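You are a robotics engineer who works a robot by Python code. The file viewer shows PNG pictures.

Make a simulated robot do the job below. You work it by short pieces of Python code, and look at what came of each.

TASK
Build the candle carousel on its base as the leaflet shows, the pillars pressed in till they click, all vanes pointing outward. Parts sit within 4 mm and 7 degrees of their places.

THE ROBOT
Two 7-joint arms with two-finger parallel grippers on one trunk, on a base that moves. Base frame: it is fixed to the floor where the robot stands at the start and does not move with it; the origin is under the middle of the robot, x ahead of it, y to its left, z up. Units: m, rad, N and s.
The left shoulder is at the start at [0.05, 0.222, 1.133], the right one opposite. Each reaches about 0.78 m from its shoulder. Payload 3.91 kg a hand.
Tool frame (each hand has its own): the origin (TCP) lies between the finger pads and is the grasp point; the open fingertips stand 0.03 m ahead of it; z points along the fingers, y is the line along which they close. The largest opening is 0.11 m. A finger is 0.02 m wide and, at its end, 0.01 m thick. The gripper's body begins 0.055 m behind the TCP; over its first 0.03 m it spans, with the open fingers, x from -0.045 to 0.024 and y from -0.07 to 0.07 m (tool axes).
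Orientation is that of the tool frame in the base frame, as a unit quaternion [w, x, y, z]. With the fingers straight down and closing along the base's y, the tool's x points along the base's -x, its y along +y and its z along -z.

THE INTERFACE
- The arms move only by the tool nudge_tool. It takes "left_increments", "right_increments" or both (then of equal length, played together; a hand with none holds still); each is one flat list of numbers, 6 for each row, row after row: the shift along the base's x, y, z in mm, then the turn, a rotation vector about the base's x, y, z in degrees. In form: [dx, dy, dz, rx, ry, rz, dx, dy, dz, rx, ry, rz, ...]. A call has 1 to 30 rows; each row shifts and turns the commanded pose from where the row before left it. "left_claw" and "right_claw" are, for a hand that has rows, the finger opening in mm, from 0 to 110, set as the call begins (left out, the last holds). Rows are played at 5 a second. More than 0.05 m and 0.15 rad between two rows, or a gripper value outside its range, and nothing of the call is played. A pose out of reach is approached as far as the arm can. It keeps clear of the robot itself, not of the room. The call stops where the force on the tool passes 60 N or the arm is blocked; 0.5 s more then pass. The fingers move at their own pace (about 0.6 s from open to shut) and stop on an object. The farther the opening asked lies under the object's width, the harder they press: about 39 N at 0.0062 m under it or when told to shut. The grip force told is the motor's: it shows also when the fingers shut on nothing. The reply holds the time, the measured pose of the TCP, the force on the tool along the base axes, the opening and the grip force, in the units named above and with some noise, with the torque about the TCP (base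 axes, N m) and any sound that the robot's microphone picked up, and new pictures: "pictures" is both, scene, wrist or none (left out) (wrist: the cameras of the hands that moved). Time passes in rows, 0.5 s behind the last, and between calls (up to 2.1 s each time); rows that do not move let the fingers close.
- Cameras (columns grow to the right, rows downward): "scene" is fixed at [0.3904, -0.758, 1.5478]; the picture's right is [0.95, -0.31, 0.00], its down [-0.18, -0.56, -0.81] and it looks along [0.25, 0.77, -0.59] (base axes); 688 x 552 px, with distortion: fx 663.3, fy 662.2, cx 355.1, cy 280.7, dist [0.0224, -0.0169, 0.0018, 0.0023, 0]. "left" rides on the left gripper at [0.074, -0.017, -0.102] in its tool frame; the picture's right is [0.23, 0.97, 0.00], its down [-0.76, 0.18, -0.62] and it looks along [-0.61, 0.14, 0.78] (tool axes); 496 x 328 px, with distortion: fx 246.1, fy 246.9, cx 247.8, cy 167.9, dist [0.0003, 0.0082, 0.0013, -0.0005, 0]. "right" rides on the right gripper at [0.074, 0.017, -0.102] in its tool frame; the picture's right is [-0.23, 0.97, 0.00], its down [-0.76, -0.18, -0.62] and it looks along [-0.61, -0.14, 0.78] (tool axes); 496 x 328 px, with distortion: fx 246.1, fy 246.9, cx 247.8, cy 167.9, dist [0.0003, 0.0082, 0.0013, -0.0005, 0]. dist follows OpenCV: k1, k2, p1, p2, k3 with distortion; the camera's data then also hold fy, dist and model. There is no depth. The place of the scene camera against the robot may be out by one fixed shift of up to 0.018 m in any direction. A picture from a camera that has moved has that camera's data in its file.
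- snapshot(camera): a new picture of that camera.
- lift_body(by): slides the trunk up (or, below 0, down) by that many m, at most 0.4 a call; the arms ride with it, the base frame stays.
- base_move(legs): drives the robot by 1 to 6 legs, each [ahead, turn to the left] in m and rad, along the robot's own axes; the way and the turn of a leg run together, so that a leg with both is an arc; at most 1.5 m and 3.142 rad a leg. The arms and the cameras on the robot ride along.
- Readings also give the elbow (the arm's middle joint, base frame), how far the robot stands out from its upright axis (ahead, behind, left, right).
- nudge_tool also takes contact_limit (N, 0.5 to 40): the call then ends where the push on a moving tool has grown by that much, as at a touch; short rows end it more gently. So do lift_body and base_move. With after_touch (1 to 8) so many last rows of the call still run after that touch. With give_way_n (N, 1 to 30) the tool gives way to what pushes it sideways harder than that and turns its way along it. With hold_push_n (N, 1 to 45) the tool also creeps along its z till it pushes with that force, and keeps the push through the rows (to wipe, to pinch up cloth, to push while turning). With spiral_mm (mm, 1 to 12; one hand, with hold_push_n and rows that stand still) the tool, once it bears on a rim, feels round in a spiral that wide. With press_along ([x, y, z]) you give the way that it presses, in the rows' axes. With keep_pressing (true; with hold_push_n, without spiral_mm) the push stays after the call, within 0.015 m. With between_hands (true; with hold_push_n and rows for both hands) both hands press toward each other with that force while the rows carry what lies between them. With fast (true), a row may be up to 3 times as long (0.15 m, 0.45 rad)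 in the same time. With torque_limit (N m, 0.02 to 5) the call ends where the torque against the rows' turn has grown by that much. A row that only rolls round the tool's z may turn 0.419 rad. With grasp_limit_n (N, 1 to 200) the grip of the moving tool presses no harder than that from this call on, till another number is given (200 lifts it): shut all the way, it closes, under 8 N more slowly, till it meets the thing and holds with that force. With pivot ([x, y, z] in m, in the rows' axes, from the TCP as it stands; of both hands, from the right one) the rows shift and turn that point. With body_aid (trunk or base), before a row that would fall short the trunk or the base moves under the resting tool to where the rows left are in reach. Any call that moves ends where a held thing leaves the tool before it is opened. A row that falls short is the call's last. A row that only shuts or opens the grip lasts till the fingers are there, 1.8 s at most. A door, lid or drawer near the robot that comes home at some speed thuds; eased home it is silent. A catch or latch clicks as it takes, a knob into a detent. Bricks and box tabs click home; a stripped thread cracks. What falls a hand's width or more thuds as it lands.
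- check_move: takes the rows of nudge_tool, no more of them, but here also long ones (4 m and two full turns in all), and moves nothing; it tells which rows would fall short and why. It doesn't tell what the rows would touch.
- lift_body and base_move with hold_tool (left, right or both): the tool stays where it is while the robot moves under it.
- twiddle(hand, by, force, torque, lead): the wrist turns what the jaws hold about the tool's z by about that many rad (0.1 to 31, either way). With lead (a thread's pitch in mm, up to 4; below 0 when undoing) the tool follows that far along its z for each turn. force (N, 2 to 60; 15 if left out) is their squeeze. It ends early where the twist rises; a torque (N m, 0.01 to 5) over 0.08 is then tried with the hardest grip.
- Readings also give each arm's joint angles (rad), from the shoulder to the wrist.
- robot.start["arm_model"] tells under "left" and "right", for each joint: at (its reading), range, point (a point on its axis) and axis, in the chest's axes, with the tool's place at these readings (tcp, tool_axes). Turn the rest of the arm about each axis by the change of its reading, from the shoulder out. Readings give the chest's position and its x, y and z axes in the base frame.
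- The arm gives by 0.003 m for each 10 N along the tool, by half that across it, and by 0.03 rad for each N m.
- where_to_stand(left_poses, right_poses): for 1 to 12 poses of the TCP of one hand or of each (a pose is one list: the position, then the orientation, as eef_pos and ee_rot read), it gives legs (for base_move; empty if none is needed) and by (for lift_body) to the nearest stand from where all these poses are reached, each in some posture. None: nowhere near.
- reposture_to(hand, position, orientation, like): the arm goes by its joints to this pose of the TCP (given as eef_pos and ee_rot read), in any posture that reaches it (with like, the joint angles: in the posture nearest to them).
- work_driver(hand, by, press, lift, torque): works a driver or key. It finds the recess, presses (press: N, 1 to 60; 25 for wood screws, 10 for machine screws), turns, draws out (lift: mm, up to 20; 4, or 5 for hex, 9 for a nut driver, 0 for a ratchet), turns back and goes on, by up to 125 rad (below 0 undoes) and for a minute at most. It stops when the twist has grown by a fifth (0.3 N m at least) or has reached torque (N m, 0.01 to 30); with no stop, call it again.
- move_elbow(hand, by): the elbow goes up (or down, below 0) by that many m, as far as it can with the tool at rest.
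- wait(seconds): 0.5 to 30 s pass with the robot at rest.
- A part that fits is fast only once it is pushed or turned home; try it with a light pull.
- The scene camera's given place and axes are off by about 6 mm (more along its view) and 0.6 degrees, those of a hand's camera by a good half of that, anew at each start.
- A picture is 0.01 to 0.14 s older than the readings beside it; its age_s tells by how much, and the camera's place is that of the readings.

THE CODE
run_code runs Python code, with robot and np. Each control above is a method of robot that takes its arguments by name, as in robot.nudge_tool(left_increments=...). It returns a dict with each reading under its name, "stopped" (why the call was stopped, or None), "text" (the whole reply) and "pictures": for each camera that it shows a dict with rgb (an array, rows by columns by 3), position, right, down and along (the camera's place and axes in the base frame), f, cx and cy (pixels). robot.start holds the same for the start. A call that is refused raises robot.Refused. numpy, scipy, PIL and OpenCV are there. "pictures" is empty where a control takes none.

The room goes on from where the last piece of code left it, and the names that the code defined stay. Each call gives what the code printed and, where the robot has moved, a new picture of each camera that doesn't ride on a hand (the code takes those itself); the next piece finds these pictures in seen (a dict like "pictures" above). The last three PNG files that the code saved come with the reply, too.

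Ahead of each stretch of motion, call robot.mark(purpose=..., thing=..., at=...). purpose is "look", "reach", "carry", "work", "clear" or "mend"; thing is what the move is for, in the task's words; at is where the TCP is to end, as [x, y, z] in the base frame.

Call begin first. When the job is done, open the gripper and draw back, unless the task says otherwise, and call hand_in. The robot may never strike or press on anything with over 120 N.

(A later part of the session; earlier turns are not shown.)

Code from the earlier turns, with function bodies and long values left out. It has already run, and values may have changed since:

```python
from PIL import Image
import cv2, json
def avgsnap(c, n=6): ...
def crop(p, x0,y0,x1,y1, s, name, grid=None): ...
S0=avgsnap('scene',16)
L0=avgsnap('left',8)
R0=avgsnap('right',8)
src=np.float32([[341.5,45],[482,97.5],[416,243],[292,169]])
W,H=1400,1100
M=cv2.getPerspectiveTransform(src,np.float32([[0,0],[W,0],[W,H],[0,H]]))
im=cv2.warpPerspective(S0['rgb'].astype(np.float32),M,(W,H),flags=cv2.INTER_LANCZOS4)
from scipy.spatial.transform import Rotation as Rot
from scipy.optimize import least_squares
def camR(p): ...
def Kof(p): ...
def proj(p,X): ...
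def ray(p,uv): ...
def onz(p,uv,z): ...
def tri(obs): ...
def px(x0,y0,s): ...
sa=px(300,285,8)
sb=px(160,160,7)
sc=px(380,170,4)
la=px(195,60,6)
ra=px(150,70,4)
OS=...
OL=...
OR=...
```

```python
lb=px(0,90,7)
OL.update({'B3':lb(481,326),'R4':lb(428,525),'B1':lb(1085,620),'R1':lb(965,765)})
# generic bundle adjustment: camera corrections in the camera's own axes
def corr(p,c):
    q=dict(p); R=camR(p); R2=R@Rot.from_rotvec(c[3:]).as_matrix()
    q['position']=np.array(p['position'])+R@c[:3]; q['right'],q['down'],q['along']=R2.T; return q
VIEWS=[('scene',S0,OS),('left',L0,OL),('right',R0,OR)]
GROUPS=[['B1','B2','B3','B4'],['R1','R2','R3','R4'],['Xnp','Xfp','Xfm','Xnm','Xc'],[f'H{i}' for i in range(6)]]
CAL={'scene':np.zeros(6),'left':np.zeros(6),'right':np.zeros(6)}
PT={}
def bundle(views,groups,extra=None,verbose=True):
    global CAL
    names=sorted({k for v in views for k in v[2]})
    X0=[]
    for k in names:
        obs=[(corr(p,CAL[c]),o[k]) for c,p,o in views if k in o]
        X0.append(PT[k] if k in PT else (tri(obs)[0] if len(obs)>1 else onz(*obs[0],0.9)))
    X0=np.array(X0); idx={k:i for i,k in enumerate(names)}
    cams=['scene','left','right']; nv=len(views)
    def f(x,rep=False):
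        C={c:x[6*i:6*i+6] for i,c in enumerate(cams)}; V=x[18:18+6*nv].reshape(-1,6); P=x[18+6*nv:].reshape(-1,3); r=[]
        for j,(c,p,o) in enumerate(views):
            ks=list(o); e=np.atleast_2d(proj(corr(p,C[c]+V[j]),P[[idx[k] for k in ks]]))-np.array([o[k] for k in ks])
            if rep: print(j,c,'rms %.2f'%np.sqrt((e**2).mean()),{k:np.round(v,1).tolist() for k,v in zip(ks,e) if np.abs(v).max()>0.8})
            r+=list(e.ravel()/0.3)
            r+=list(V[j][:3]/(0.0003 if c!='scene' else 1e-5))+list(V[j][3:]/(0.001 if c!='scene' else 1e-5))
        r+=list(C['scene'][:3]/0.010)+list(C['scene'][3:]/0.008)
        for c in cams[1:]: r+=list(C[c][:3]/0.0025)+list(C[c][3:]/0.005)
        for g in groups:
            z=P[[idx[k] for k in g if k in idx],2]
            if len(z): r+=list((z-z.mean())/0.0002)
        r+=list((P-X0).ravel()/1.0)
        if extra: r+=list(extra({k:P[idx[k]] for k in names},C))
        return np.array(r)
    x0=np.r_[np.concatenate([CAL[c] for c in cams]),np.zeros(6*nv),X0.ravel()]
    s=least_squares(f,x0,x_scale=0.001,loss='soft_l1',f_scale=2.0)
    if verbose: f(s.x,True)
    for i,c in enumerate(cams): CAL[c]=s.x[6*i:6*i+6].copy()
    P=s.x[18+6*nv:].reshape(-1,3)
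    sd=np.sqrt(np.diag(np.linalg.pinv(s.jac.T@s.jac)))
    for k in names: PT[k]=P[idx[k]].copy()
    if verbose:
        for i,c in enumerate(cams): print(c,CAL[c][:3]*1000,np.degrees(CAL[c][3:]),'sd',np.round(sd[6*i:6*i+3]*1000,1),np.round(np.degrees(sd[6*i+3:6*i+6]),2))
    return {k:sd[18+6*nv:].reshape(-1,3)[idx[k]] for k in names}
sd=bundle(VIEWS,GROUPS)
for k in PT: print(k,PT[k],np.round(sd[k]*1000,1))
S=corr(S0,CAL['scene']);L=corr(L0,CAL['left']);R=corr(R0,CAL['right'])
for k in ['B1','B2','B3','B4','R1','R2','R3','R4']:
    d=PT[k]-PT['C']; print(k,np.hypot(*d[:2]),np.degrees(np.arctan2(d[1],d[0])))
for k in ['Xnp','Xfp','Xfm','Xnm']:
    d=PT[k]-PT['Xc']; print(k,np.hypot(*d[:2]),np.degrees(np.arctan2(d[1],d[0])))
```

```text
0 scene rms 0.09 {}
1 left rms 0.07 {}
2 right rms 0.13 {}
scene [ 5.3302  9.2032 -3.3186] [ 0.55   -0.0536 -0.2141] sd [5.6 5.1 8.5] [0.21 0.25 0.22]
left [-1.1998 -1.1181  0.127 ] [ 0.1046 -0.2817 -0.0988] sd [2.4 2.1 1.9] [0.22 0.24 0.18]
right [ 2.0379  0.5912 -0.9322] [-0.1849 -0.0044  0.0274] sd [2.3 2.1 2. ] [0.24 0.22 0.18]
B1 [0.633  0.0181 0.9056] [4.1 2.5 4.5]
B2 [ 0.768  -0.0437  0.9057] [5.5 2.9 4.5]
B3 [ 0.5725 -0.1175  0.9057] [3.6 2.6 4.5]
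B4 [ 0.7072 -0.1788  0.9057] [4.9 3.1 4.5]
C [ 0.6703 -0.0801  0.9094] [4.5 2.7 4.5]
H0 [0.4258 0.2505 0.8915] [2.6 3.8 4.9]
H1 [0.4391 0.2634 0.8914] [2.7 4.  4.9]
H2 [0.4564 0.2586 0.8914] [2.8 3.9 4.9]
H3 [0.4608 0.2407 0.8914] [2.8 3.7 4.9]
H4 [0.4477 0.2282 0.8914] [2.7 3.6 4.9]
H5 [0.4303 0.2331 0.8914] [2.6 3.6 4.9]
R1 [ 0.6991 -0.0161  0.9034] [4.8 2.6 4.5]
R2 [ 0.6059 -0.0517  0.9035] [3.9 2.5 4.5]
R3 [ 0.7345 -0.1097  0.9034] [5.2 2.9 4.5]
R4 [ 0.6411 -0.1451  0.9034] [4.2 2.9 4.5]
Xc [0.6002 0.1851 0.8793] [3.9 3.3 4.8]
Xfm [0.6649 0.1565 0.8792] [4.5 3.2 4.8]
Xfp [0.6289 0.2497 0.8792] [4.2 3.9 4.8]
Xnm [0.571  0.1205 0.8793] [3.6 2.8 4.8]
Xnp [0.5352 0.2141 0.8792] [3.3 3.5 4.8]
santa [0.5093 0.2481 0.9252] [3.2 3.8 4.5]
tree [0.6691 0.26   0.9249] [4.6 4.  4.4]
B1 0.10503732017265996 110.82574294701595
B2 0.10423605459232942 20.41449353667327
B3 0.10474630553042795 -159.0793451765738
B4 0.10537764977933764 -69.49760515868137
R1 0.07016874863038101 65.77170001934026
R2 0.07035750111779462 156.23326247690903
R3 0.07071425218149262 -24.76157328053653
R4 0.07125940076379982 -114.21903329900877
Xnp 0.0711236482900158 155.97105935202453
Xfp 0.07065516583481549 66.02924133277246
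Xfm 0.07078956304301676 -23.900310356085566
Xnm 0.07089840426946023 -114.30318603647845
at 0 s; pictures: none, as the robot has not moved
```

```python
def vert(p,uv,xy):
    o,d=ray(p,uv); t=np.dot(np.array(xy)[:2]-o[:2],d[:2])/np.dot(d[:2],d[:2]); q=o+t*d
    return q[2], np.linalg.norm(q[:2]-np.array(xy)[:2])
# mat height from the santa and tree feet, hub foot
print('mat corner', tri([(S,np.array([455,545.])),(R,np.array([157.5,198]))]))
print('santa foot',vert(S,sb(578,700),PT['santa']),'tree foot',vert(S,sb(1163,578),PT['tree']))
print('base top',vert(S,sa(720,500),PT['C']),vert(S,sa(692,770),PT['R4']))
zm=0.868
for n,uv in dict(c1=(455,545),c2=(641,396),c3=(330,195),t1=(421,548),t2=(160,258),back1=(480,216),back2=(656,318),lf1=(416,243),lf2=(292,169),left1=(203,192)).items(): print(n,onz(S,uv,zm))
print('L mat corner',onz(L,(432,56),zm), onz(L,(0,112),zm),'table corner',onz(L,(490,30),zm-0.004))
for n,foot,top in [('P1',(87,362),(101,70)),('P2',(183,425),(207,126)),('P3',(286,491),(320,188)),('P4',(399,566),(444,254))]:
    f=onz(S,sc(*foot),zm); print(n,f,vert(S,sc(*top),f))
for n,foot,top in [('K1',(318,1095),(341,920)),('K2',(162,1203),(178,1028)),('K3',(456,1212),(487,1036)),('K4',(298,1332),(323,1152))]:
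    f=onz(S,sc(*foot),zm); print(n,f,vert(S,sc(*top),f))
f=onz(S,sc(628,1070),zm); print('snow',f,vert(S,sc(655,958),f))
for z in [0.88,0.89,0.90]:
    f=onz(S,sc(773,822),z); print('shaft',f,vert(S,sc(817,657),f),vert(S,sc(879,425),f))
crop(S0,525,265,625,415,9,'a.png',10)
crop(S0,390,180,505,325,9,'b.png',10)
```

```text
mat corner (array([ 0.64  , -0.3834,  0.8587]), [array([ 1.9, -2.3]), array([-0.8, -1.3])])
santa foot (np.float64(0.8693231478480997), np.float64(0.0023325142227148387)) tree foot (np.float64(0.8685680743823171), np.float64(0.0008324641381670042))
base top (np.float64(0.8901338703522935), np.float64(6.228827236860366e-05)) (np.float64(0.8903167405154964), np.float64(0.0001323223161729545))
c1 [ 0.6334 -0.3906  0.868 ]
c2 [ 0.9783 -0.2591  0.868 ]
c3 [0.7283 0.4384 0.868 ]
t1 [ 0.5958 -0.3826  0.868 ]
t2 [0.3653 0.3013 0.868 ]
back1 [0.9914 0.2613 0.868 ]
back2 [ 1.1125 -0.1198  0.868 ]
lf1 [0.8304 0.2063 0.868 ]
lf2 [0.6803 0.5838 0.868 ]
left1 [0.4731 0.5339 0.868 ]
L mat corner [0.3365 0.3999 0.868 ] [ 0.5778 -0.2431  0.868 ] table corner [0.2911 0.456  0.864 ]
P1 [0.783  0.1604 0.868 ] (np.float64(1.0168311817992746), np.float64(0.0005678021964393291))
P2 [0.8052 0.1011 0.868 ] (np.float64(1.0173769267057955), np.float64(0.00012866432067352098))
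P3 [0.828  0.0428 0.868 ] (np.float64(1.0165480225569103), np.float64(0.0004118048693755477))
P4 [ 0.8503 -0.0182  0.868 ] (np.float64(1.0177319810538337), np.float64(0.0002189637982392239))
K1 [ 0.7001 -0.2602  0.868 ] (np.float64(0.9479819230787024), np.float64(0.0002975757477579639))
K2 [ 0.6355 -0.2846  0.868 ] (np.float64(0.9473966369721345), np.float64(0.0001038161321882423))
K3 [ 0.7209 -0.3151  0.868 ] (np.float64(0.9475397767853478), np.float64(0.0006017344902913681))
K4 [ 0.6559 -0.34    0.868 ] (np.float64(0.9489508769355679), np.float64(7.68259901747938e-05))
snow [ 0.8011 -0.2811  0.868 ] (np.float64(0.9204041682040909), np.float64(0.00016488589765058803))
shaft [ 0.9022 -0.2046  0.88  ] (np.float64(0.9569020195761633), np.float64(0.00014010897903342278)) (np.float64(1.053530228013437), np.float64(0.0002549379478887911))
shaft [ 0.8945 -0.2131  0.89  ] (np.float64(0.9657409569970062), np.float64(0.00013799362116037774)) (np.float64(1.0609102779105735), np.float64(0.00025108890838454554))
shaft [ 0.8868 -0.2216  0.9   ] (np.float64(0.9745798944178492), np.float64(0.00013587826328731705)) (np.float64(1.0682903278077096), np.float64(0.00024723986888030777))
at 0 s; pictures: a.png, b.png
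```

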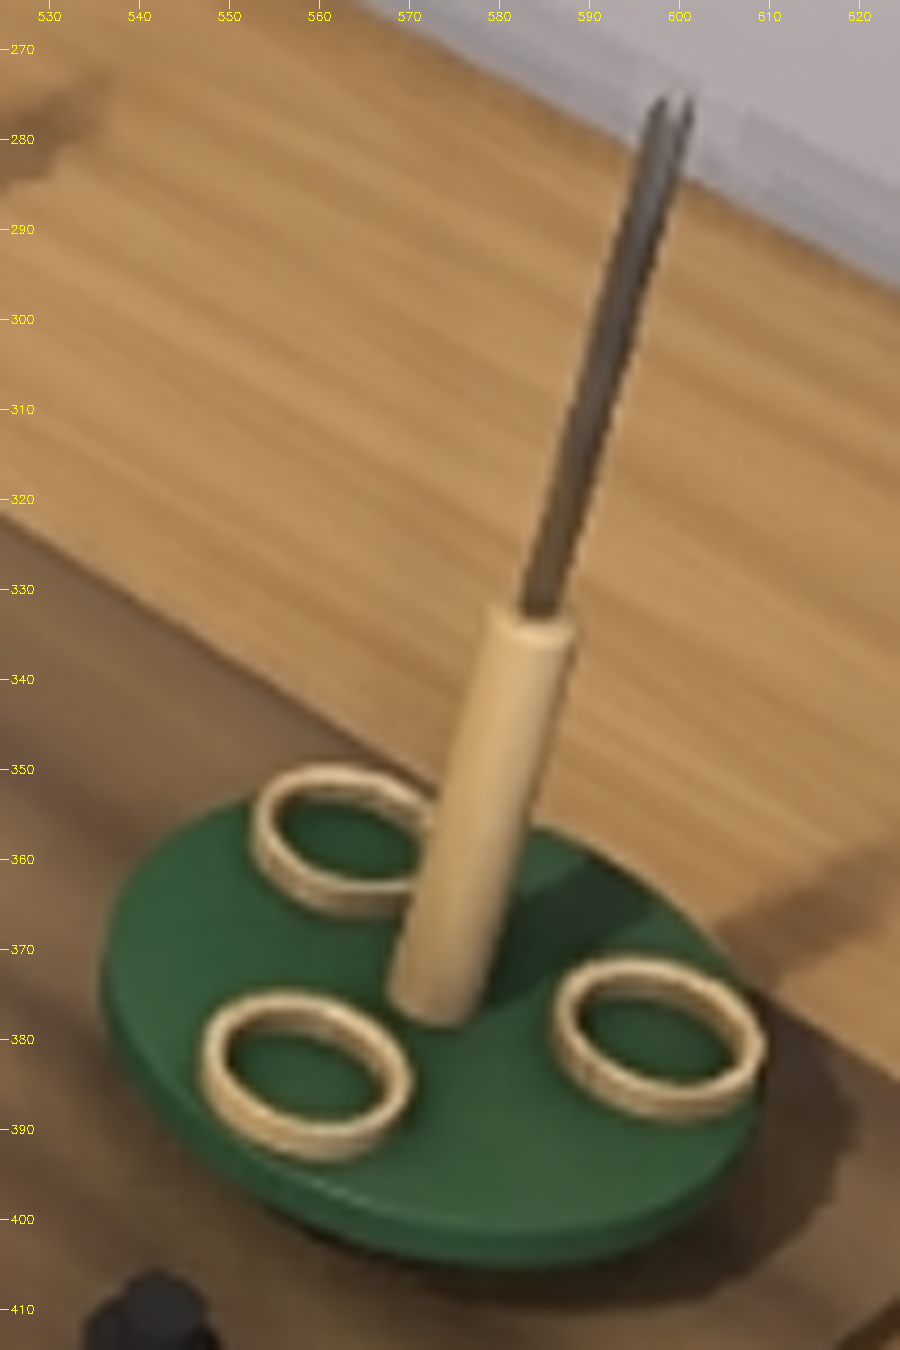

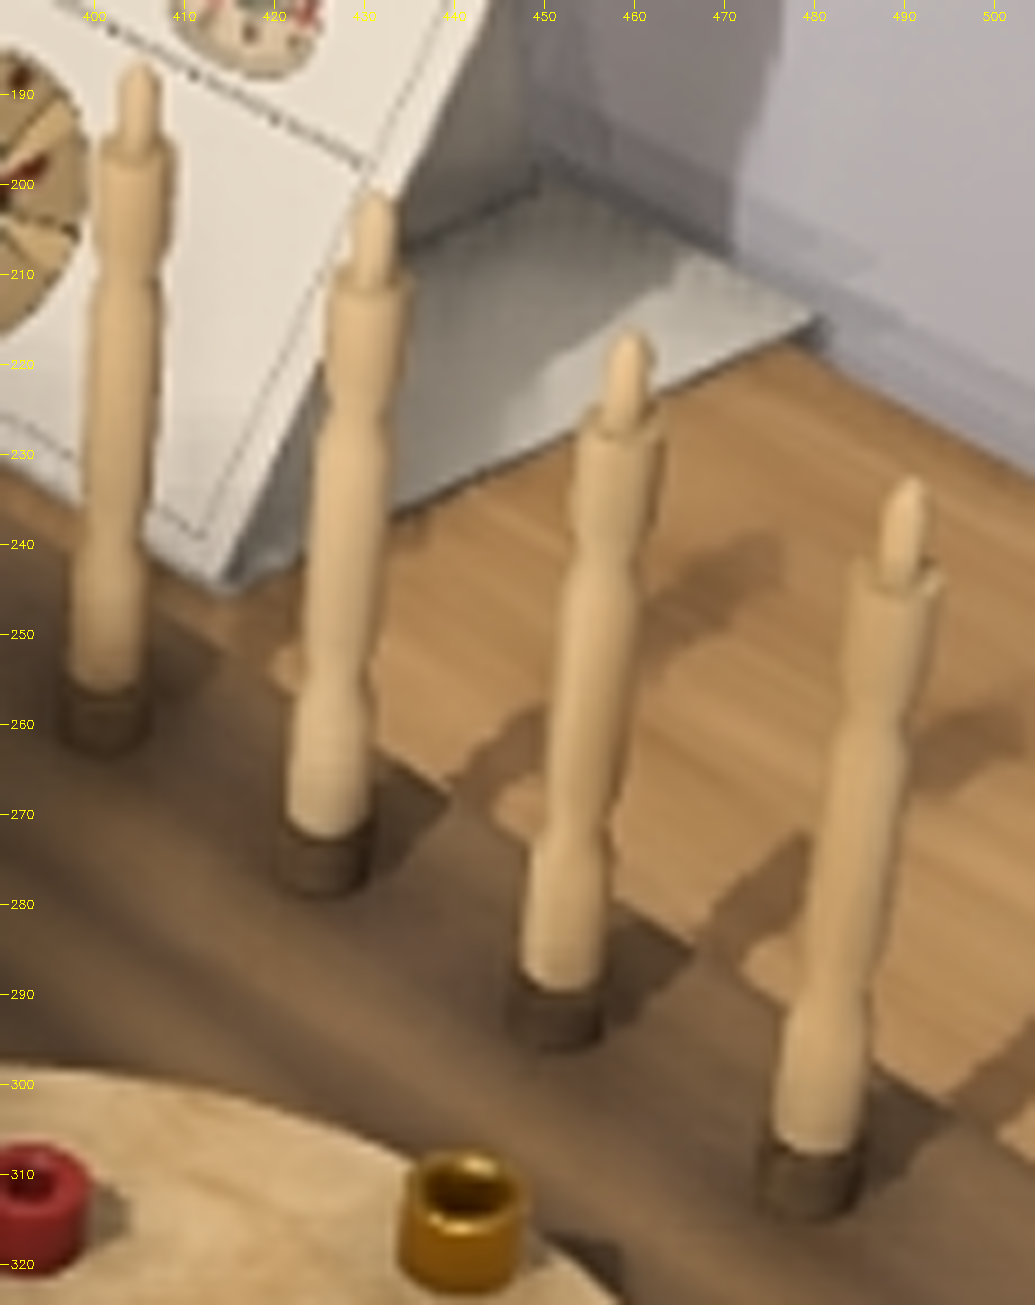

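```python
TH=np.radians(20.7); U=np.array([np.cos(TH),np.sin(TH),0]); V=np.array([-np.sin(TH),np.cos(TH),0]); Z=np.array([0,0,1.])
C0=PT['C']*[1,1,0]
def T(u,v,z): return C0+u*U+v*V+z*Z
def uv(X): d=np.array(X)-C0; return np.array([d@U,d@V,d[2]])
def q2R(q): return Rot.from_quat([q[1],q[2],q[3],q[0]])
def R2q(R): x,y,z,w=R.as_quat(); return [w,x,y,z]
DOWN=q2R([0,0,1,0])
for y in [-0.1,0,0.1]:
    o,d=ray(S,(82,525)); print('knee',o+d*(y-o[1])/d[1])
    o,d=ray(S,(110,510)); print('knee front',o+d*(y-o[1])/d[1])
print('robot',uv([0,0,0]))
print('table edge', uv(tri([(S,np.array([421,548.]))]+[(S,np.array([421,548.]))])[0]) if False else '', uv(onz(S,(421,548),0.864)),uv(onz(L,(490,30),0.864)),uv(onz(S,(200,315),0.864)))
for uu in [0,0.1,0.2,0.3,0.4,0.5]:
    try:
        r=robot.where_to_stand(right_poses=[list(T(uu,0,0.95))+[0,0,1,0]]); print(uu,r if not isinstance(r,dict) else {k:v for k,v in r.items() if k!='pictures'})
    except Exception as e: print(uu,e)
```

```text
knee [ 0.1963 -0.1     0.6945]
knee front [ 0.2383 -0.1     0.7114]
knee [0.1668 0.     0.5674]
knee front [0.2152 0.     0.5868]
knee [0.1374 0.1    0.4404]
knee front [0.192  0.1    0.4623]
robot [-0.5987  0.3119  0.    ]
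table edge  [-0.1747 -0.2549  0.864 ] [-0.1652  0.6355  0.864 ] [-0.1706  0.274   0.864 ]
0 {'stopped': None, 'text': 'legs: [[0.0, -0.464], [0.1677, 0.0], [0.0, 0.726]]\nby: 0.0', 'legs': [[0.0, -0.464], [0.1677, 0.0], [0.0, 0.726]], 'by': 0.0}
0.1 {'stopped': None, 'text': 'legs: [[0.075, 0.0], [0.0, 1.047]]\nby: 0.0', 'legs': [[0.075, 0.0], [0.0, 1.047]], 'by': 0.0}
0.2 {'stopped': None, 'text': 'legs: [[0.0, -0.785], [0.3182, 0.0], [0.0, 2.356]]\nby: 0.0', 'legs': [[0.0, -0.785], [0.3182, 0.0], [0.0, 2.356]], 'by': 0.0}
0.3 {'stopped': None, 'text': 'legs: [[0.0, -0.785], [0.3182, 0.0], [0.0, 2.356]]\nby: 0.0', 'legs': [[0.0, -0.785], [0.3182, 0.0], [0.0, 2.356]], 'by': 0.0}
0.4 {'stopped': None, 'text': 'legs: None\nby: None', 'legs': None, 'by': None}
0.5 {'stopped': None, 'text': 'legs: None\nby: None', 'legs': None, 'by': None}
at 0 s; pictures: scene
```

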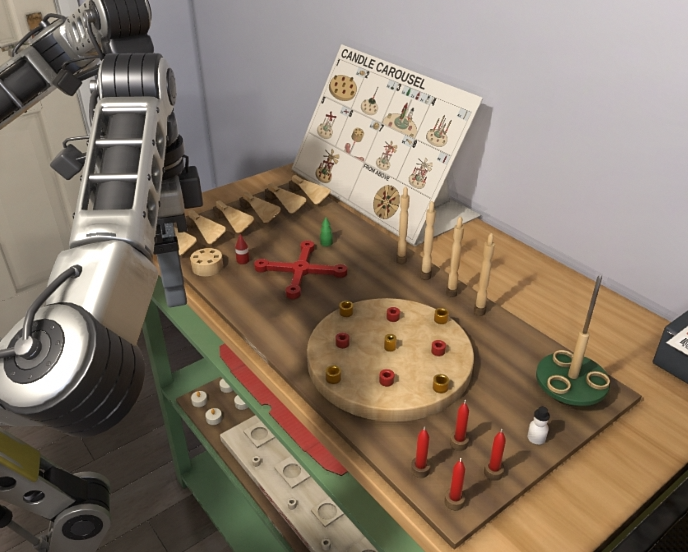

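```python
def stand_of(legs):
    x=y=h=0
    for a,t in legs:
        if abs(t)<1e-9: x+=a*np.cos(h); y+=a*np.sin(h)
        else: x+=a/t*(np.sin(h+t)-np.sin(h)); y-=a/t*(np.cos(h+t)-np.cos(h))
        h+=t
    return x,y,h
qd=R2q(Rot.from_rotvec(Z*TH)*DOWN)
for vv in [0,0.1,0.2]:
  for uu in [0.05,0.1,0.13,0.16,0.19,0.22]:
    r=robot.where_to_stand(right_poses=[list(T(uu,vv-0.22,0.95))+qd],left_poses=[list(T(uu,vv+0.22,0.95))+qd])
    if r['legs'] is None: print(vv,uu,None); continue
    x,y,h=stand_of(r['legs']); print(vv,uu,uv([x,y,0]),round(np.degrees(h-TH),1),r['by'])
AM=robot.start['arm_model']
def fk(hand,q,full=False):
    m=AM[hand]; R=np.eye(3); t=np.zeros(3); pts=[];axs=[]
    for i in range(7):
        a=np.array(m['axis'][i]);a=a/np.linalg.norm(a); p=np.array(m['point'][i])
        pts.append(R@p+t); axs.append(R@a)
        Ri=Rot.from_rotvec(a*(q[i]-m['at'][i])).as_matrix()
        t=t+R@(p-Ri@p); R=R@Ri
    P=R@np.array(m['tcp'])+t; Rt=R@np.array(m['tool_axes']).T
    return (P,Rt,np.array(pts),np.array(axs)) if full else (P,Rt)
print(fk('left',AM['left']['at']), fk('left',np.zeros(7),True), fk('right',np.zeros(7),True))
```

```text
0 0.05 [-0.4677  0.0219  0.    ] -5.7 0.0
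0 0.1 [-0.4677  0.0219  0.    ] -5.7 0.0
0 0.13 None
0 0.16 None
0 0.19 None
0 0.22 None
0.1 0.05 [-0.4677  0.0219  0.    ] -5.7 0.0
0.1 0.1 [-0.4677  0.0219  0.    ] -5.7 0.0
0.1 0.13 None
0.1 0.16 None
0.1 0.19 None
0.1 0.22 None
0.2 0.05 [-0.485   0.1886  0.    ] -5.7 0.0
0.2 0.1 [-0.485   0.1886  0.    ] -5.7 0.0
0.2 0.13 None
0.2 0.16 None
0.2 0.19 None
0.2 0.22 None
(array([0.3785, 0.1403, 0.0146]), array([[-1.    , -0.0012,  0.0003],
       [-0.0012,  1.    , -0.0005],
       [-0.0003, -0.0005, -1.    ]])) (array([ 0.0502,  0.2222, -0.7756]), array([[-1.    , -0.0002,  0.    ],
       [-0.0002,  1.    ,  0.    ],
       [-0.    ,  0.    , -1.    ]]), array([[ 0.05  ,  0.1578,  0.    ],
       [ 0.05  ,  0.2222,  0.    ],
       [ 0.05  ,  0.2222, -0.0893],
       [ 0.07  ,  0.2222, -0.2976],
       [ 0.0501,  0.2222, -0.3898],
       [ 0.0501,  0.2222, -0.5856],
       [ 0.0501,  0.2222, -0.6406]]), array([[ 0.    , -1.    ,  0.    ],
       [ 1.    ,  0.    , -0.0001],
       [ 0.0001,  0.    ,  1.    ],
       [ 0.0001, -1.    , -0.    ],
       [-0.    , -0.    ,  1.    ],
       [ 0.0002, -1.    , -0.    ],
       [-0.    , -0.    ,  1.    ]])) (array([ 0.0498, -0.2221, -0.7757]), array([[-1.    ,  0.0002, -0.    ],
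       [ 0.0002,  1.    ,  0.0001],
       [ 0.    ,  0.0001, -1.    ]]), array([[ 0.05  , -0.1578,  0.    ],
       [ 0.05  , -0.2222,  0.    ],
       [ 0.05  , -0.2222, -0.0893],
       [ 0.0699, -0.2222, -0.2976],
       [ 0.0499, -0.2222, -0.3898],
       [ 0.0499, -0.2221, -0.5857],
       [ 0.0499, -0.2221, -0.6407]]), array([[ 0.    , -1.    ,  0.    ],
       [-1.    ,  0.    ,  0.0001],
       [-0.    ,  0.    , -1.    ],
       [-0.    , -1.    , -0.    ],
       [-0.    ,  0.0001, -1.    ],
       [-0.0002, -1.    , -0.0001],
       [-0.    ,  0.0001, -1.    ]]))
at 0 s; pictures: scene
```

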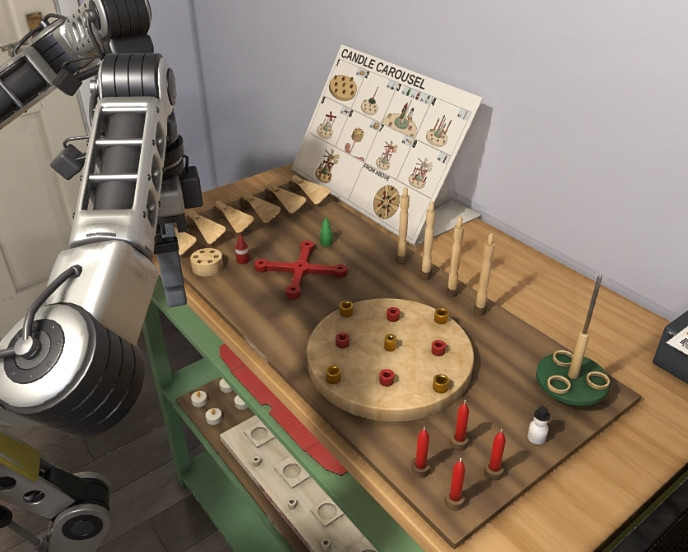

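```python
def rotm(a,t):
    K=np.array([[0,-a[2],a[1]],[a[2],0,-a[0]],[-a[1],a[0],0]]); return np.eye(3)+np.sin(t)*K+(1-np.cos(t))*K@K
Z0={h:fk(h,np.zeros(7),True) for h in ['left','right']}
def fkf(hand,q):
    P0,R0_,pp,aa=Z0[hand]; R=np.eye(3); t=np.zeros(3); pts=np.zeros((7,3)); axs=np.zeros((7,3))
    for i in range(7):
        pts[i]=R@pp[i]+t; axs[i]=R@aa[i]; Ri=rotm(aa[i],q[i]); t=t+R@(pp[i]-Ri@pp[i]); R=R@Ri
    return R@P0+t,R@R0_,pts,axs
RNG={h:np.array(AM[h]['range']) for h in AM}
def ik(hand,P,Rm,q0,it=60,m=0.03):
    q=np.array(q0,float); lo=RNG[hand][:,0]+m; hi=RNG[hand][:,1]-m
    for k in range(it):
        p,R,pts,axs=fkf(hand,q); e=np.r_[P-p,0.2*Rot.from_matrix(Rm@R.T).as_rotvec()]
        if np.linalg.norm(e)<2e-4: break
        J=np.r_[np.cross(axs,p-pts).T,0.2*axs.T]; w=np.ones(7)
        for _ in range(3):
            Jw=J*w; dq=w*(Jw.T@np.linalg.solve(Jw@Jw.T+1e-4*np.eye(6),e))
            bad=((q<=lo+1e-6)&(dq<0))|((q>=hi-1e-6)&(dq>0))
            if not bad.any(): break
            w[bad]=0
        s=np.abs(dq).max(); q=np.clip(q+dq*min(1,0.3/max(s,1e-9)),lo,hi)
    return q,np.linalg.norm(e)
def ori(yaw,tilt=0,roll=0):
    # fingers down, then leaning so that they point toward table azimuth yaw; roll 0: camera on the rear/under side
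    return Rot.from_rotvec(Z*(TH+np.radians(yaw)))*Rot.from_rotvec([0,-np.radians(tilt),0])*DOWN*Rot.from_rotvec([0,0,np.radians(roll)])
rng=np.random.default_rng(0)
def feas(hand,stand,P,Ro,n=6):
    su,sv,psi,zc=stand; Rc=Rot.from_rotvec(Z*(TH+np.radians(psi))).as_matrix(); c=T(su,sv,zc); best=None
    for j in range(n):
        q0=np.array(AM[hand]['at'])+(rng.normal(size=7)*0.5 if j else 0); q0=np.clip(q0,RNG[hand][:,0]+.05,RNG[hand][:,1]-.05)
        if j%2: q0[6]=rng.uniform(-2.5,2.5)
        q,e=ik(hand,Rc.T@(P-c),Rc.T@Ro.as_matrix(),q0)
        if e<1e-3:
            el=uv(Rc@fkf(hand,q)[2][3]+c); return np.round(q,2),np.round(el,2)
    return None
tests=[('shaft',T(.163,-.203,1.015),ori(0)),('shaftC',T(0,0,1.08),ori(0)),('pil1',T(.19,.185,0.98),ori(20)),
('snow pick',T(.052,-.234,.9),ori(0,35)),('snow put',T(.016,-.028,.95),ori(80,35)),('tree',T(.119,.319,.9),ori(30,35)),('santa put',T(.016,.028,.95),ori(-70,35)),
('cand far',T(.105,0,.945),ori(125,50)),('cand far h',T(.105,0,.945),ori(110,80)),('cand left',T(0,.105,.945),ori(-35,50)),('cand near',T(-.105,0,.945),ori(30,50)),('cand right',T(0,-.105,.945),ori(50,50)),('cand pick',T(-.105,-.238,.92),ori(0,50))]
for st in [(-.472,.05,35,1.2),(-.472,.12,35,1.2),(-.472,.2,35,1.2)]:
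    print(st)
    for n,P,Ro in tests: print('  ',n,feas('right',st,P,Ro))
```

```text
(-0.472, 0.05, 35, 1.2)
   shaft (array([ 1.37,  1.5 , -1.34,  1.38, -1.59,  1.6 , -2.65]), array([-0.1 , -0.32,  1.2 ]))
   shaftC (array([ 1.53,  1.29, -1.27,  2.09, -1.45,  1.8 , -1.71]), array([-0.06, -0.27,  1.2 ]))
   pil1 (array([ 1.47,  0.37, -1.4 ,  0.59, -1.74,  1.57, -2.67]), array([-0.02, -0.01,  1.17]))
   snow pick (array([ 1.3 ,  2.01, -1.97,  2.15, -2.59,  0.67, -1.81]), array([-0.23, -0.39,  1.22]))
   snow put (array([-0.58,  2.47, -0.48,  2.14, -1.94, -0.43, -2.74]), array([-0.08, -0.18,  1.38]))
   tree (array([ 1.27,  0.34, -1.56,  1.15, -2.35,  1.04, -2.03]), array([-0.03, -0.01,  1.12]))
   santa put (array([ 1.45,  0.83, -1.74,  1.88, -1.88,  1.95, -0.25]), array([-0.01, -0.15,  1.17]))
   cand far (array([ 0.8 ,  1.13, -0.87,  1.17, -0.97,  1.52,  1.44]), array([-0.06, -0.25,  1.11]))
   cand far h (array([ 1.48,  1.11, -2.38,  1.05, -2.75, -1.44, -2.33]), array([-0.04, -0.23,  1.17]))
   cand left (array([ 1.54,  0.5 , -1.99,  1.92, -2.14,  1.96, -0.46]), array([-0.01, -0.05,  1.18]))
   cand near None
   cand right (array([ 1.25,  2.07, -1.96,  2.31, -2.33,  0.12, -2.72]), array([-0.25, -0.39,  1.23]))
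   cand pick None
(-0.472, 0.12, 35, 1.2)
   shaft (array([ 1.37,  1.58, -1.36,  1.26, -1.57,  1.59, -2.85]), array([-0.12, -0.27,  1.2 ]))
   shaftC (array([ 1.5 ,  1.53, -1.24,  2.15, -1.43,  1.79, -1.9 ]), array([-0.11, -0.26,  1.2 ]))
   pil1 (array([ 1.42,  0.65, -1.37,  0.94, -1.73,  1.59, -2.6 ]), array([-0.01, -0.03,  1.17]))
   snow pick (array([ 1.43,  2.16, -2.04,  2.  , -2.33,  0.53, -2.23]), array([-0.28, -0.33,  1.21]))
   snow put (array([-0.54,  2.45, -0.73,  2.08, -2.07, -0.62, -2.75]), array([-0.09, -0.13,  1.38]))
   tree (array([ 1.24,  0.59, -1.54,  1.44, -2.4 ,  1.07, -1.98]), array([-0.02, -0.01,  1.12]))
   santa put (array([ 1.43,  1.07, -1.73,  2.04, -1.96,  1.93, -0.32]), array([-0.03, -0.15,  1.17]))
   cand far (array([ 0.78,  1.26, -0.95,  1.13, -0.86,  1.57,  1.28]), array([-0.08, -0.21,  1.13]))
   cand far h (array([ 0.77,  1.25, -1.29,  0.93, -0.1 ,  1.58,  1.02]), array([-0.08, -0.21,  1.12]))
   cand left (array([ 1.56,  0.72, -2.07,  2.14, -2.22,  1.96, -0.43]), array([-0.01, -0.05,  1.19]))
   cand near None
   cand right (array([ 0.5 ,  2.13, -1.59,  2.17, -1.99, -0.4 , -2.94]), array([-0.21, -0.29,  1.32]))
   cand pick None
(-0.472, 0.2, 35, 1.2)
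   shaft None
   shaftC (array([ 1.49,  1.8 , -1.25,  2.15, -1.42,  1.77, -2.17]), array([-0.17, -0.22,  1.21]))
   pil1 (array([ 1.39,  0.89, -1.35,  1.15, -1.71,  1.59, -2.64]), array([-0.01, -0.02,  1.17]))
   snow pick (array([ 1.53,  2.25, -2.06,  1.78, -1.85,  0.46, -2.84]), array([-0.31, -0.25,  1.2 ]))
   snow put (array([-0.49,  2.37, -0.96,  1.94, -2.24, -0.79, -2.74]), array([-0.09, -0.07,  1.37]))
   tree (array([ 1.18,  0.85, -1.52,  1.69, -2.42,  1.05, -1.99]), array([-0.02, -0.01,  1.12]))
   santa put (array([ 1.39,  1.36, -1.73,  2.17, -2.07,  1.86, -0.48]), array([-0.07, -0.14,  1.18]))
   cand far (array([ 1.46,  1.36, -1.98,  0.98, -0.52,  1.6 ,  0.96]), array([-0.07, -0.14,  1.18]))
   cand far h (array([ 1.02,  1.24, -1.87,  0.66,  0.17,  1.86,  0.85]), array([-0.07, -0.12,  1.13]))
   cand left (array([ 1.47,  1.05, -2.04,  2.33, -2.45,  1.97, -0.56]), array([-0.03, -0.06,  1.17]))
   cand near None
   cand right (array([ 0.21,  2.14, -1.6 ,  1.95, -2.1 , -0.77, -2.8 ]), array([-0.18, -0.18,  1.34]))
   cand pick (array([-0.3 , -0.05,  1.82,  2.09, -2.07,  1.55,  2.29]), array([-0.38, -0.01,  0.92]))
at 0 s; pictures: none, as the robot has not moved
```

```python
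st=robot.start
def tool_pts(r,hand,pts):
    return np.array(r[hand+'_eef_pos'])+q2R(r[hand+'_ee_rot']).apply(pts)
def draw(p,box,s,pts=[],lines=[],name='a.png',grid=10):
    im=crop(p,*box,s,None,grid).copy()
    f=lambda X:(proj(p,X)-np.array(box[:2])+0.5)*s-0.5
    for X in pts:
        a=f(X); cv2.drawMarker(im,(int(round(a[0])),int(round(a[1]))),(0,255,255),cv2.MARKER_CROSS,9,1)
    for l in lines:
        a=np.atleast_2d(f(np.array(l))); cv2.polylines(im,[np.round(a*16).astype(np.int32)],False,(0,255,255),1,cv2.LINE_AA,4)
    Image.fromarray(im).save(name)
ln=[]
for z in [0.03,0,-0.055,-0.085,-0.12,-0.15]:
    ln.append(tool_pts(st,'right',[[0.024,0,z],[0,0,z],[-0.045,0,z],[-0.06,0,z]]))
for x in [0,-0.045,-0.06]: ln.append(tool_pts(st,'right',[[x,0,0.03],[x,0,-0.19]]))
ln.append(tool_pts(st,'right',[[0.01,-0.055,0],[0.01,-0.055,0.03],[-0.01,-0.055,0.03],[-0.01,-0.055,0]]))
draw(S,(20,40,240,320),5,[tool_pts(st,'left',[0.074,-0.017,-0.102])],ln)
sd_=px(525,265,9)
zc=0.892
c=onz(S,sd_(435,1000),zc); print('shaft foot',uv(c))
for q in [(345,835),(658,1030),(306,1068)]:
    d=uv(onz(S,sd_(*q),zc+0.005))-uv(c); print(np.hypot(*d[:2]),np.degrees(np.arctan2(d[1],d[0])))
e=[onz(S,sd_(*q),zc) for q in [(102,950),(150,858),(250,800),(560,835),(690,915),(765,1080),(700,1200),(530,1236),(300,1180),(150,1060)]]
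print([round(np.linalg.norm((a-c)[:2]),4) for a in e])
```

```text
shaft foot [ 0.1598 -0.2054  0.892 ]
0.0329181545199937 62.8854393942892
0.032023954828998745 -59.700131809945184
0.03277142621749059 179.3403121951534
[np.float64(0.0502), np.float64(0.0487), np.float64(0.0492), np.float64(0.0485), np.float64(0.0492), np.float64(0.0486), np.float64(0.0508), np.float64(0.05), np.float64(0.0493), np.float64(0.049)]
at 0 s; pictures: a.png
```

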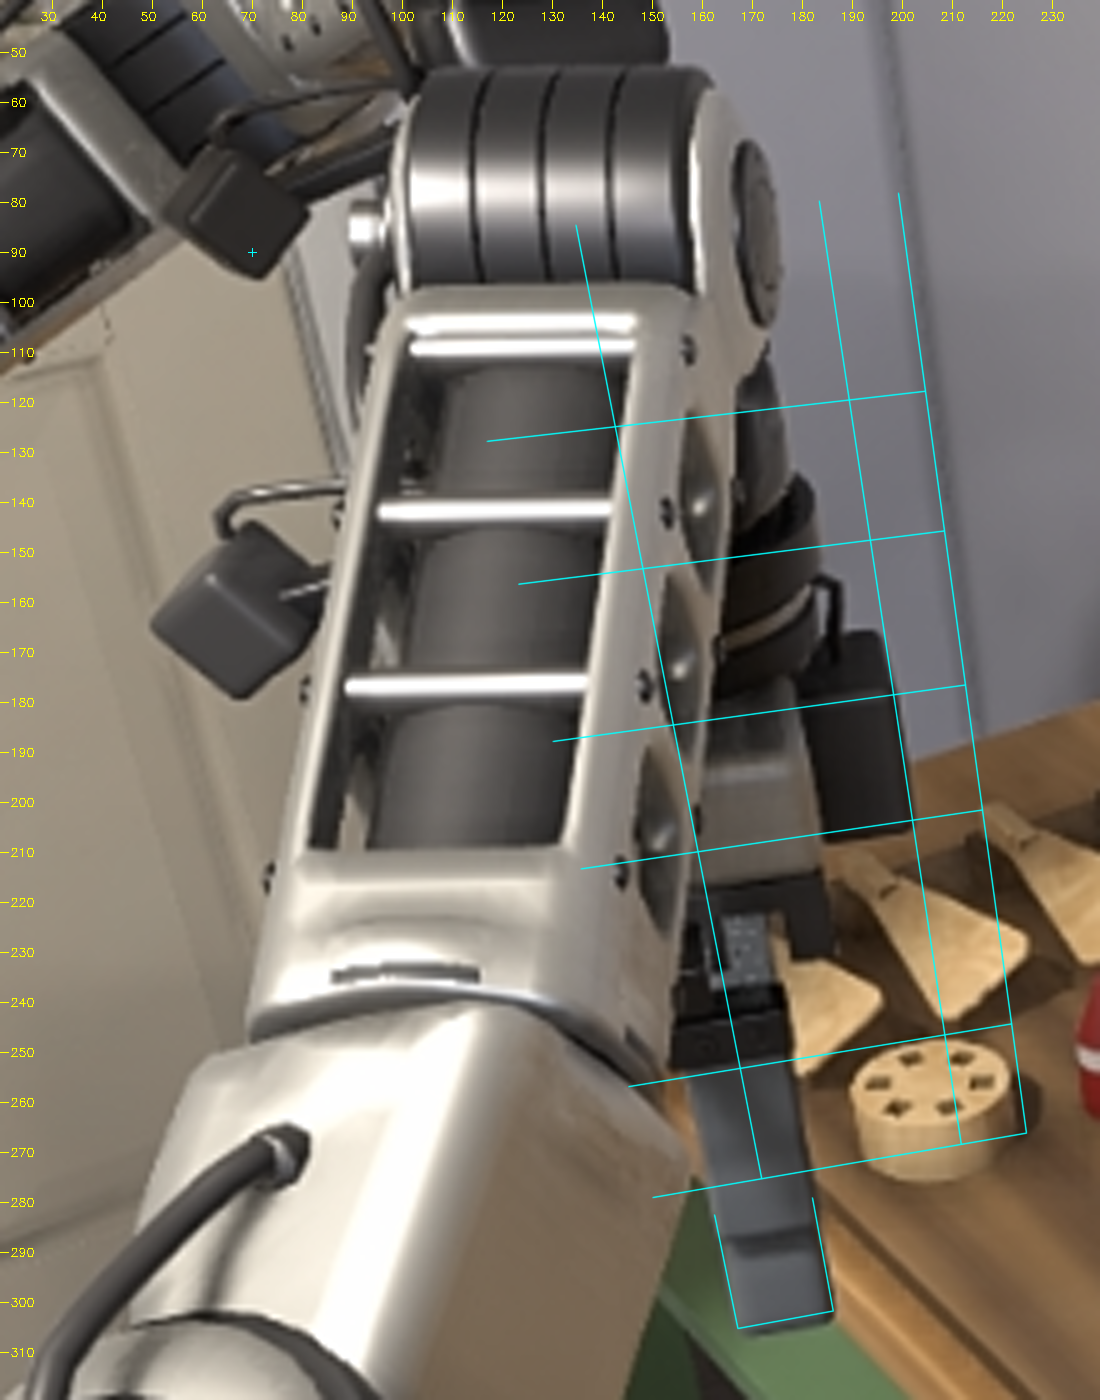

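```python
vs=[(190,213),(219,202),(245,193),(270,185),(294,176)]
print('vane roots'); 
for q,ql in [((188.5,213),(403,124)),((218.5,202),(394,155))]:
    print(uv(tri([(S,np.array(q,float)),(L,np.array(ql,float))])[0]))
for q in vs: print(uv(onz(S,q,0.897)))
for q in [(414,88),(336,97),(340,82),(341,111),(392,91)]: print('L',uv(onz(L,q,0.897)))
for k in ['Xc','santa','tree','H0','H1','H2','H3','H4','H5']: print(k,uv(PT[k]))
def chain(hand,stand,poses,q0=None,verbose=True):
    su,sv,psi,zc=stand; Rc=Rot.from_rotvec(Z*(TH+np.radians(psi))).as_matrix(); c=T(su,sv,zc)
    q=np.array(AM[hand]['at'] if q0 is None else q0); out=[]
    for n,P,Ro in poses:
        p0,R0_,_,_=fkf(hand,q); Pt=Rc.T@(P-c); rv=Rot.from_matrix(Rc.T@Ro.as_matrix()@R0_.T).as_rotvec(); em=0
        for s in np.linspace(0,1,9)[1:]:
            q,e=ik(hand,p0+s*(Pt-p0),Rot.from_rotvec(rv*s).as_matrix()@R0_,q,it=30); em=max(em,e)
        if verbose: print('  %-10s err %.1f/%.1f'%(n,e*1e3,em*1e3),np.round(q,2),np.round(uv(Rc@fkf(hand,q)[2][3]+c),2))
    return q
for zc in [1.2]:
    A=(-.472,.10,10,zc); print('A',zc)
    chain('right',A,[('pre',T(.1,-.2,1.14),ori(0,10,90)),('pre',T(.16,-.205,1.12),ori(0,10,180)),('shaft',T(.16,-.205,1.015),ori(0,10,180)),('up',T(.16,-.205,1.07),ori(0,10,180)),('C',T(0,0,1.08),ori(0,10,180)),('C',T(0,0,1.035),ori(0,10,180)),('up',T(0,0,1.13),ori(0,10,180)),
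     ('snow',T(.052,-.234,.9),ori(80,45,180)),('snow put',T(.016,-.028,.94),ori(80,45,180))])
    chain('left',A,[('pre',T(0,.3,1.0),ori(0,20,-90)),('tree',T(.119,.319,.9),ori(0,45,180)),('tree put',T(-.032,0,.94),ori(-20,45,180)),('santa',T(-.035,.364,.9),ori(-30,45,180)),('santa put',T(.016,.028,.94),ori(-80,45,180))])
    B=(-.472,.10,-40,zc); print('B',zc)
    chain('left',B,[('pre',T(0,.3,1.0),ori(0,0,-90)),('P1',T(.19,.185,.98),ori(0,0,180)),('P4',T(.19,0,.98),ori(0,0,180)),('s1',T(.05,.05,1.04),ori(45,0,180)),('s2',T(.05,-.05,1.04),ori(-45,0,180)),('s3',T(-.05,.05,1.04),ori(45,0,180)),('cross',T(.028,.273,.9),ori(0,0,180)),('crossC',T(0,0,1.14),ori(0,0,180)),('hub',T(-.1,.385,.9),ori(0,0,180)),('hubC',T(0,0,1.15),ori(0,0,180)),('v6',T(.19,.5,.915),ori(90,0,180)),('v1',T(-.1,.5,.915),ori(90,0,180)),('vC',T(0,0,1.17),ori(90,0,180))])
```

```text
vane roots
[-0.0513  0.5372  0.895 ]
[0.0133 0.5382 0.8946]
[-0.0513  0.5314  0.897 ]
[0.0145 0.5354 0.897 ]
[0.0747 0.5359 0.897 ]
[0.1338 0.5339 0.897 ]
[0.1964 0.537  0.897 ]
L [-0.1104  0.5368  0.897 ]
L [-0.1114  0.4264  0.897 ]
L [-0.1333  0.4301  0.897 ]
L [-0.0875  0.4361  0.897 ]
L [-0.11    0.5065  0.897 ]
Xc [0.0282 0.2729 0.8793]
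santa [-0.0346  0.3639  0.9252]
tree [0.1191 0.3186 0.9249]
H0 [-0.1118  0.3957  0.8915]
H1 [-0.0948  0.403   0.8914]
H2 [-0.0803  0.3924  0.8914]
H3 [-0.0826  0.3742  0.8914]
H4 [-0.0992  0.367   0.8914]
H5 [-0.1138  0.3779  0.8914]
A 1.2
  pre        err 0.0/0.1 [ 1.71  1.02 -1.34  1.38 -1.66  1.77 -1.06] [-0.18 -0.32  1.23]
  pre        err 0.0/0.2 [ 1.67  0.84 -1.33  1.02 -1.74  1.7   0.33] [-0.14 -0.28  1.23]
  shaft      err 0.2/0.2 [ 1.46  0.89 -1.36  1.1  -1.75  1.49  0.37] [-0.15 -0.29  1.18]
  up         err 0.1/0.1 [ 1.57  0.88 -1.35  1.08 -1.74  1.6   0.36] [-0.14 -0.29  1.2 ]
  C          err 0.0/0.0 [ 1.56  0.78 -1.33  1.9  -1.67  1.74  1.26] [-0.13 -0.26  1.2 ]
  C          err 0.0/0.0 [ 1.48  0.8  -1.38  1.92 -1.76  1.66  1.27] [-0.13 -0.27  1.18]
  up         err 0.0/0.0 [ 1.65  0.75 -1.28  1.84 -1.59  1.83  1.25] [-0.13 -0.26  1.22]
  snow       err 0.0/0.1 [ 0.93  1.24 -1.26  1.15 -0.78  1.15 -1.67] [-0.24 -0.36  1.14]
  snow put   err 0.0/0.0 [ 1.08  1.15 -1.38  1.78 -1.21  0.77 -0.91] [-0.22 -0.35  1.14]
  pre        err 0.0/0.0 [ 1.56  0.63 -1.63  1.79 -1.89  1.32 -0.54] [-0.24  0.53  1.2 ]
  tree       err 0.0/0.0 [ 1.1   0.49 -1.4   1.39 -2.6   0.9   0.98] [-0.24  0.49  1.08]
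  tree put   err 0.0/0.0 [ 1.06 -0.07 -1.53  1.62 -2.8   1.34  1.19] [-0.2   0.33  1.06]
  santa      err 0.2/0.2 [ 1.18  1.07 -1.67  1.93 -2.27  0.48  0.48] [-0.36  0.6   1.14]
  santa put  err 0.1/0.1 [ 1.33  0.1  -1.65  1.24 -1.33  0.71 -0.64] [-0.18  0.39  1.13]
B 1.2
  pre        err 0.0/0.1 [ 1.68  1.99 -1.68  2.22 -1.61  1.58 -0.64] [-0.19  0.52  1.19]
  P1         err 0.0/0.0 [ 1.63  1.24 -1.76  1.33 -1.52  1.45  0.79] [-0.03  0.37  1.2 ]
  P4         err 0.0/0.0 [ 1.59  0.71 -1.74  0.96 -1.47  1.45  0.95] [0.01 0.22 1.2 ]
  s1         err 0.0/0.0 [ 1.78  1.08 -1.74  1.82 -1.47  1.56  2.22] [-0.01  0.33  1.23]
  s2         err 0.0/0.0 [ 1.72  0.75 -1.69  1.54 -1.46  1.56  0.7 ] [0.01 0.24 1.23]
  s3         err 0.0/0.0 [ 1.81  1.09 -1.73  2.18 -1.45  1.55  2.56] [-0.01  0.34  1.23]
  cross      err 0.0/0.0 [ 1.58  1.77 -1.97  2.05 -1.76  1.22  1.01] [-0.13  0.49  1.19]
  crossC     err 0.0/0.0 [ 1.93  0.89 -1.61  1.79 -1.29  1.76  1.62] [-0.    0.28  1.27]
  hub        err 0.2/0.2 [ 1.58  2.45 -2.05  2.34 -1.92  1.25  0.65] [-0.33  0.53  1.19]
  hubC       err 0.1/0.4 [ 1.95  0.88 -1.6   1.77 -1.28  1.78  1.62] [-0.01  0.28  1.28]
  v6         err 0.1/0.2 [ 1.67  1.55 -2.14  0.79 -1.22  1.24  1.46] [-0.08  0.45  1.19]
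  v1         err 0.1/0.1 [ 1.31  2.54 -1.92  2.05 -1.61  1.03  1.76] [-0.35  0.53  1.25]
  vC         err 0.0/0.1 [-0.53  2.51  0.66  1.74 -0.81  1.36  2.92] [-0.08  0.27  1.41]
at 0 s; pictures: none, as the robot has not moved
```

```python
LAST=dict(robot.start)
def show(r,hand=None):
    global LAST
    LAST=r
    print('t',r['t'],'stopped:',r['stopped'])
    for h in ([hand] if hand else ['left','right']):
        print(' ',h,'uvz',uv(r[h+'_eef_pos']),'F',r[h+'_ft_force'],'T',r[h+'_ft_torque'],'w',r[h+'_grip_width'],'gf',r[h+'_finger_force'],'q',r[h+'_joint angles'])
    known=('t:','left_','right_','trunk travel','robot x','stands out','chest ')
    ex=[l for l in r['text'].split('\n') if not l.startswith(known)]
    if ex: print('  >>',ex)
tgt=T(-0.475,0.10,0); a=np.arctan2(tgt[1],tgt[0]); d=np.hypot(*tgt[:2]); hA=TH+np.radians(10)
print(tgt,a,d)
robot.mark(purpose='reach',thing='shaft with plate',at=[float(x) for x in tgt+Rot.from_rotvec(Z*hA).apply([0.385,-0.119,1.2])])
r=robot.lift_body(by=0.06); show(r)
r=robot.base_move(legs=[[0,float(a)],[float(d),0],[0,float(hA-a)]]); show(r); print(r['text'])
```

```text
[ 0.1906 -0.1545  0.    ] -0.6809818069524466 0.24533460188348388
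t 1.3 stopped: None
  left uvz [-0.1945  0.3095  1.2066] F [0.1, -0.1, 0.5] T [-0.01, 0.01, 0.04] w 0.1101 gf 0.1 q [1.941, 0.654, -1.332, 1.798, -1.154, 1.937, -1.881]
  right uvz [-0.2812  0.0632  1.198 ] F [0.6, -0.5, -0.2] T [0.01, 0.02, -0.02] w 0.1102 gf 0.0 q [1.805, 0.559, -1.194, 1.768, -1.25, 2.011, -1.817]
t 8.0 stopped: None
  left uvz [-0.1274  0.3066  1.2075] F [0.2, -0.2, -0.2] T [-0.02, 0.02, -0.02] w 0.1101 gf 0.0 q [1.941, 0.653, -1.328, 1.798, -1.154, 1.941, -1.88]
  right uvz [-0.0737  0.0532  1.1972] F [-0.8, -0.3, -0.7] T [0.0, 0.02, -0.03] w 0.1102 gf 0.1 q [1.805, 0.557, -1.192, 1.766, -1.25, 2.012, -1.819]
t: 8.0
left_eef_pos: [0.4427, 0.1617, 1.2075]
left_ee_rot: [0.0, -0.268, 0.964, 0.0]
left_ft_force: [0.2, -0.2, -0.2]
left_ft_torque: [-0.02, 0.02, -0.02]
left_grip_width: 0.1101
left_finger_force: 0.0
left_joint angles: [1.941, 0.653, -1.328, 1.798, -1.154, 1.941, -1.88]
left_elbow: [0.2302, 0.3224, 1.288]
right_eef_pos: [0.5826, -0.0564, 1.1972]
right_ee_rot: [0.0, -0.265, 0.964, 0.0]
right_ft_force: [-0.8, -0.3, -0.7]
right_ft_torque: [0.0, 0.02, -0.03]
right_grip_width: 0.1102
right_finger_force: 0.1
right_joint angles: [1.805, 0.557, -1.192, 1.766, -1.25, 2.012, -1.819]
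right_elbow: [0.6379, -0.3092, 1.2593]
trunk travel left (down, up): [-0.434, 0.049]
robot x, y, heading: [0.1892, -0.1511, 0.534]
stands out: [0.431, 0.293, 0.453, 0.432]
chest position: [0.1923, -0.1528, 1.191]
chest axes: [[0.8581, 0.5135, 0.0], [-0.5135, 0.8581, 0.0002], [0.0001, -0.0002, 1.0]]
at 8 s; pictures: scene
```

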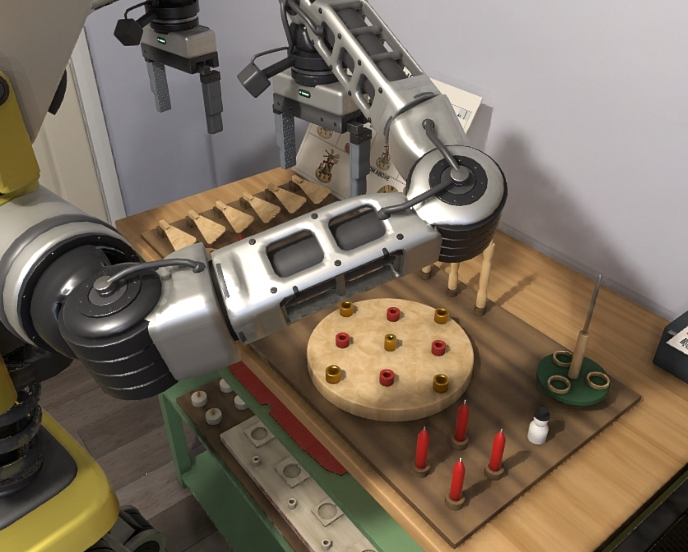

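```python
S1=avgsnap('scene',6); L1=avgsnap('left',8); R1=avgsnap('right',8)
def cal(p,c): return corr(p,CAL[c])
draw(cal(L1,'left'),(0,0,496,260),3,list(PT.values()),name='a.png',grid=20)
draw(cal(R1,'right'),(0,0,496,260),3,list(PT.values()),name='b.png',grid=20)
ln=[]
for h in ['left','right']:
    for y in [-0.055,0.055]:
        ln.append(tool_pts(LAST,h,[[0.01,y,0],[0.01,y,0.03],[-0.01,y,0.03],[-0.01,y,0]]))
draw(cal(S1,'scene'),(100,0,400,215),5,[],ln,name='c.png')
```

```text
at 8 s; pictures: a.png, b.png, c.png
```

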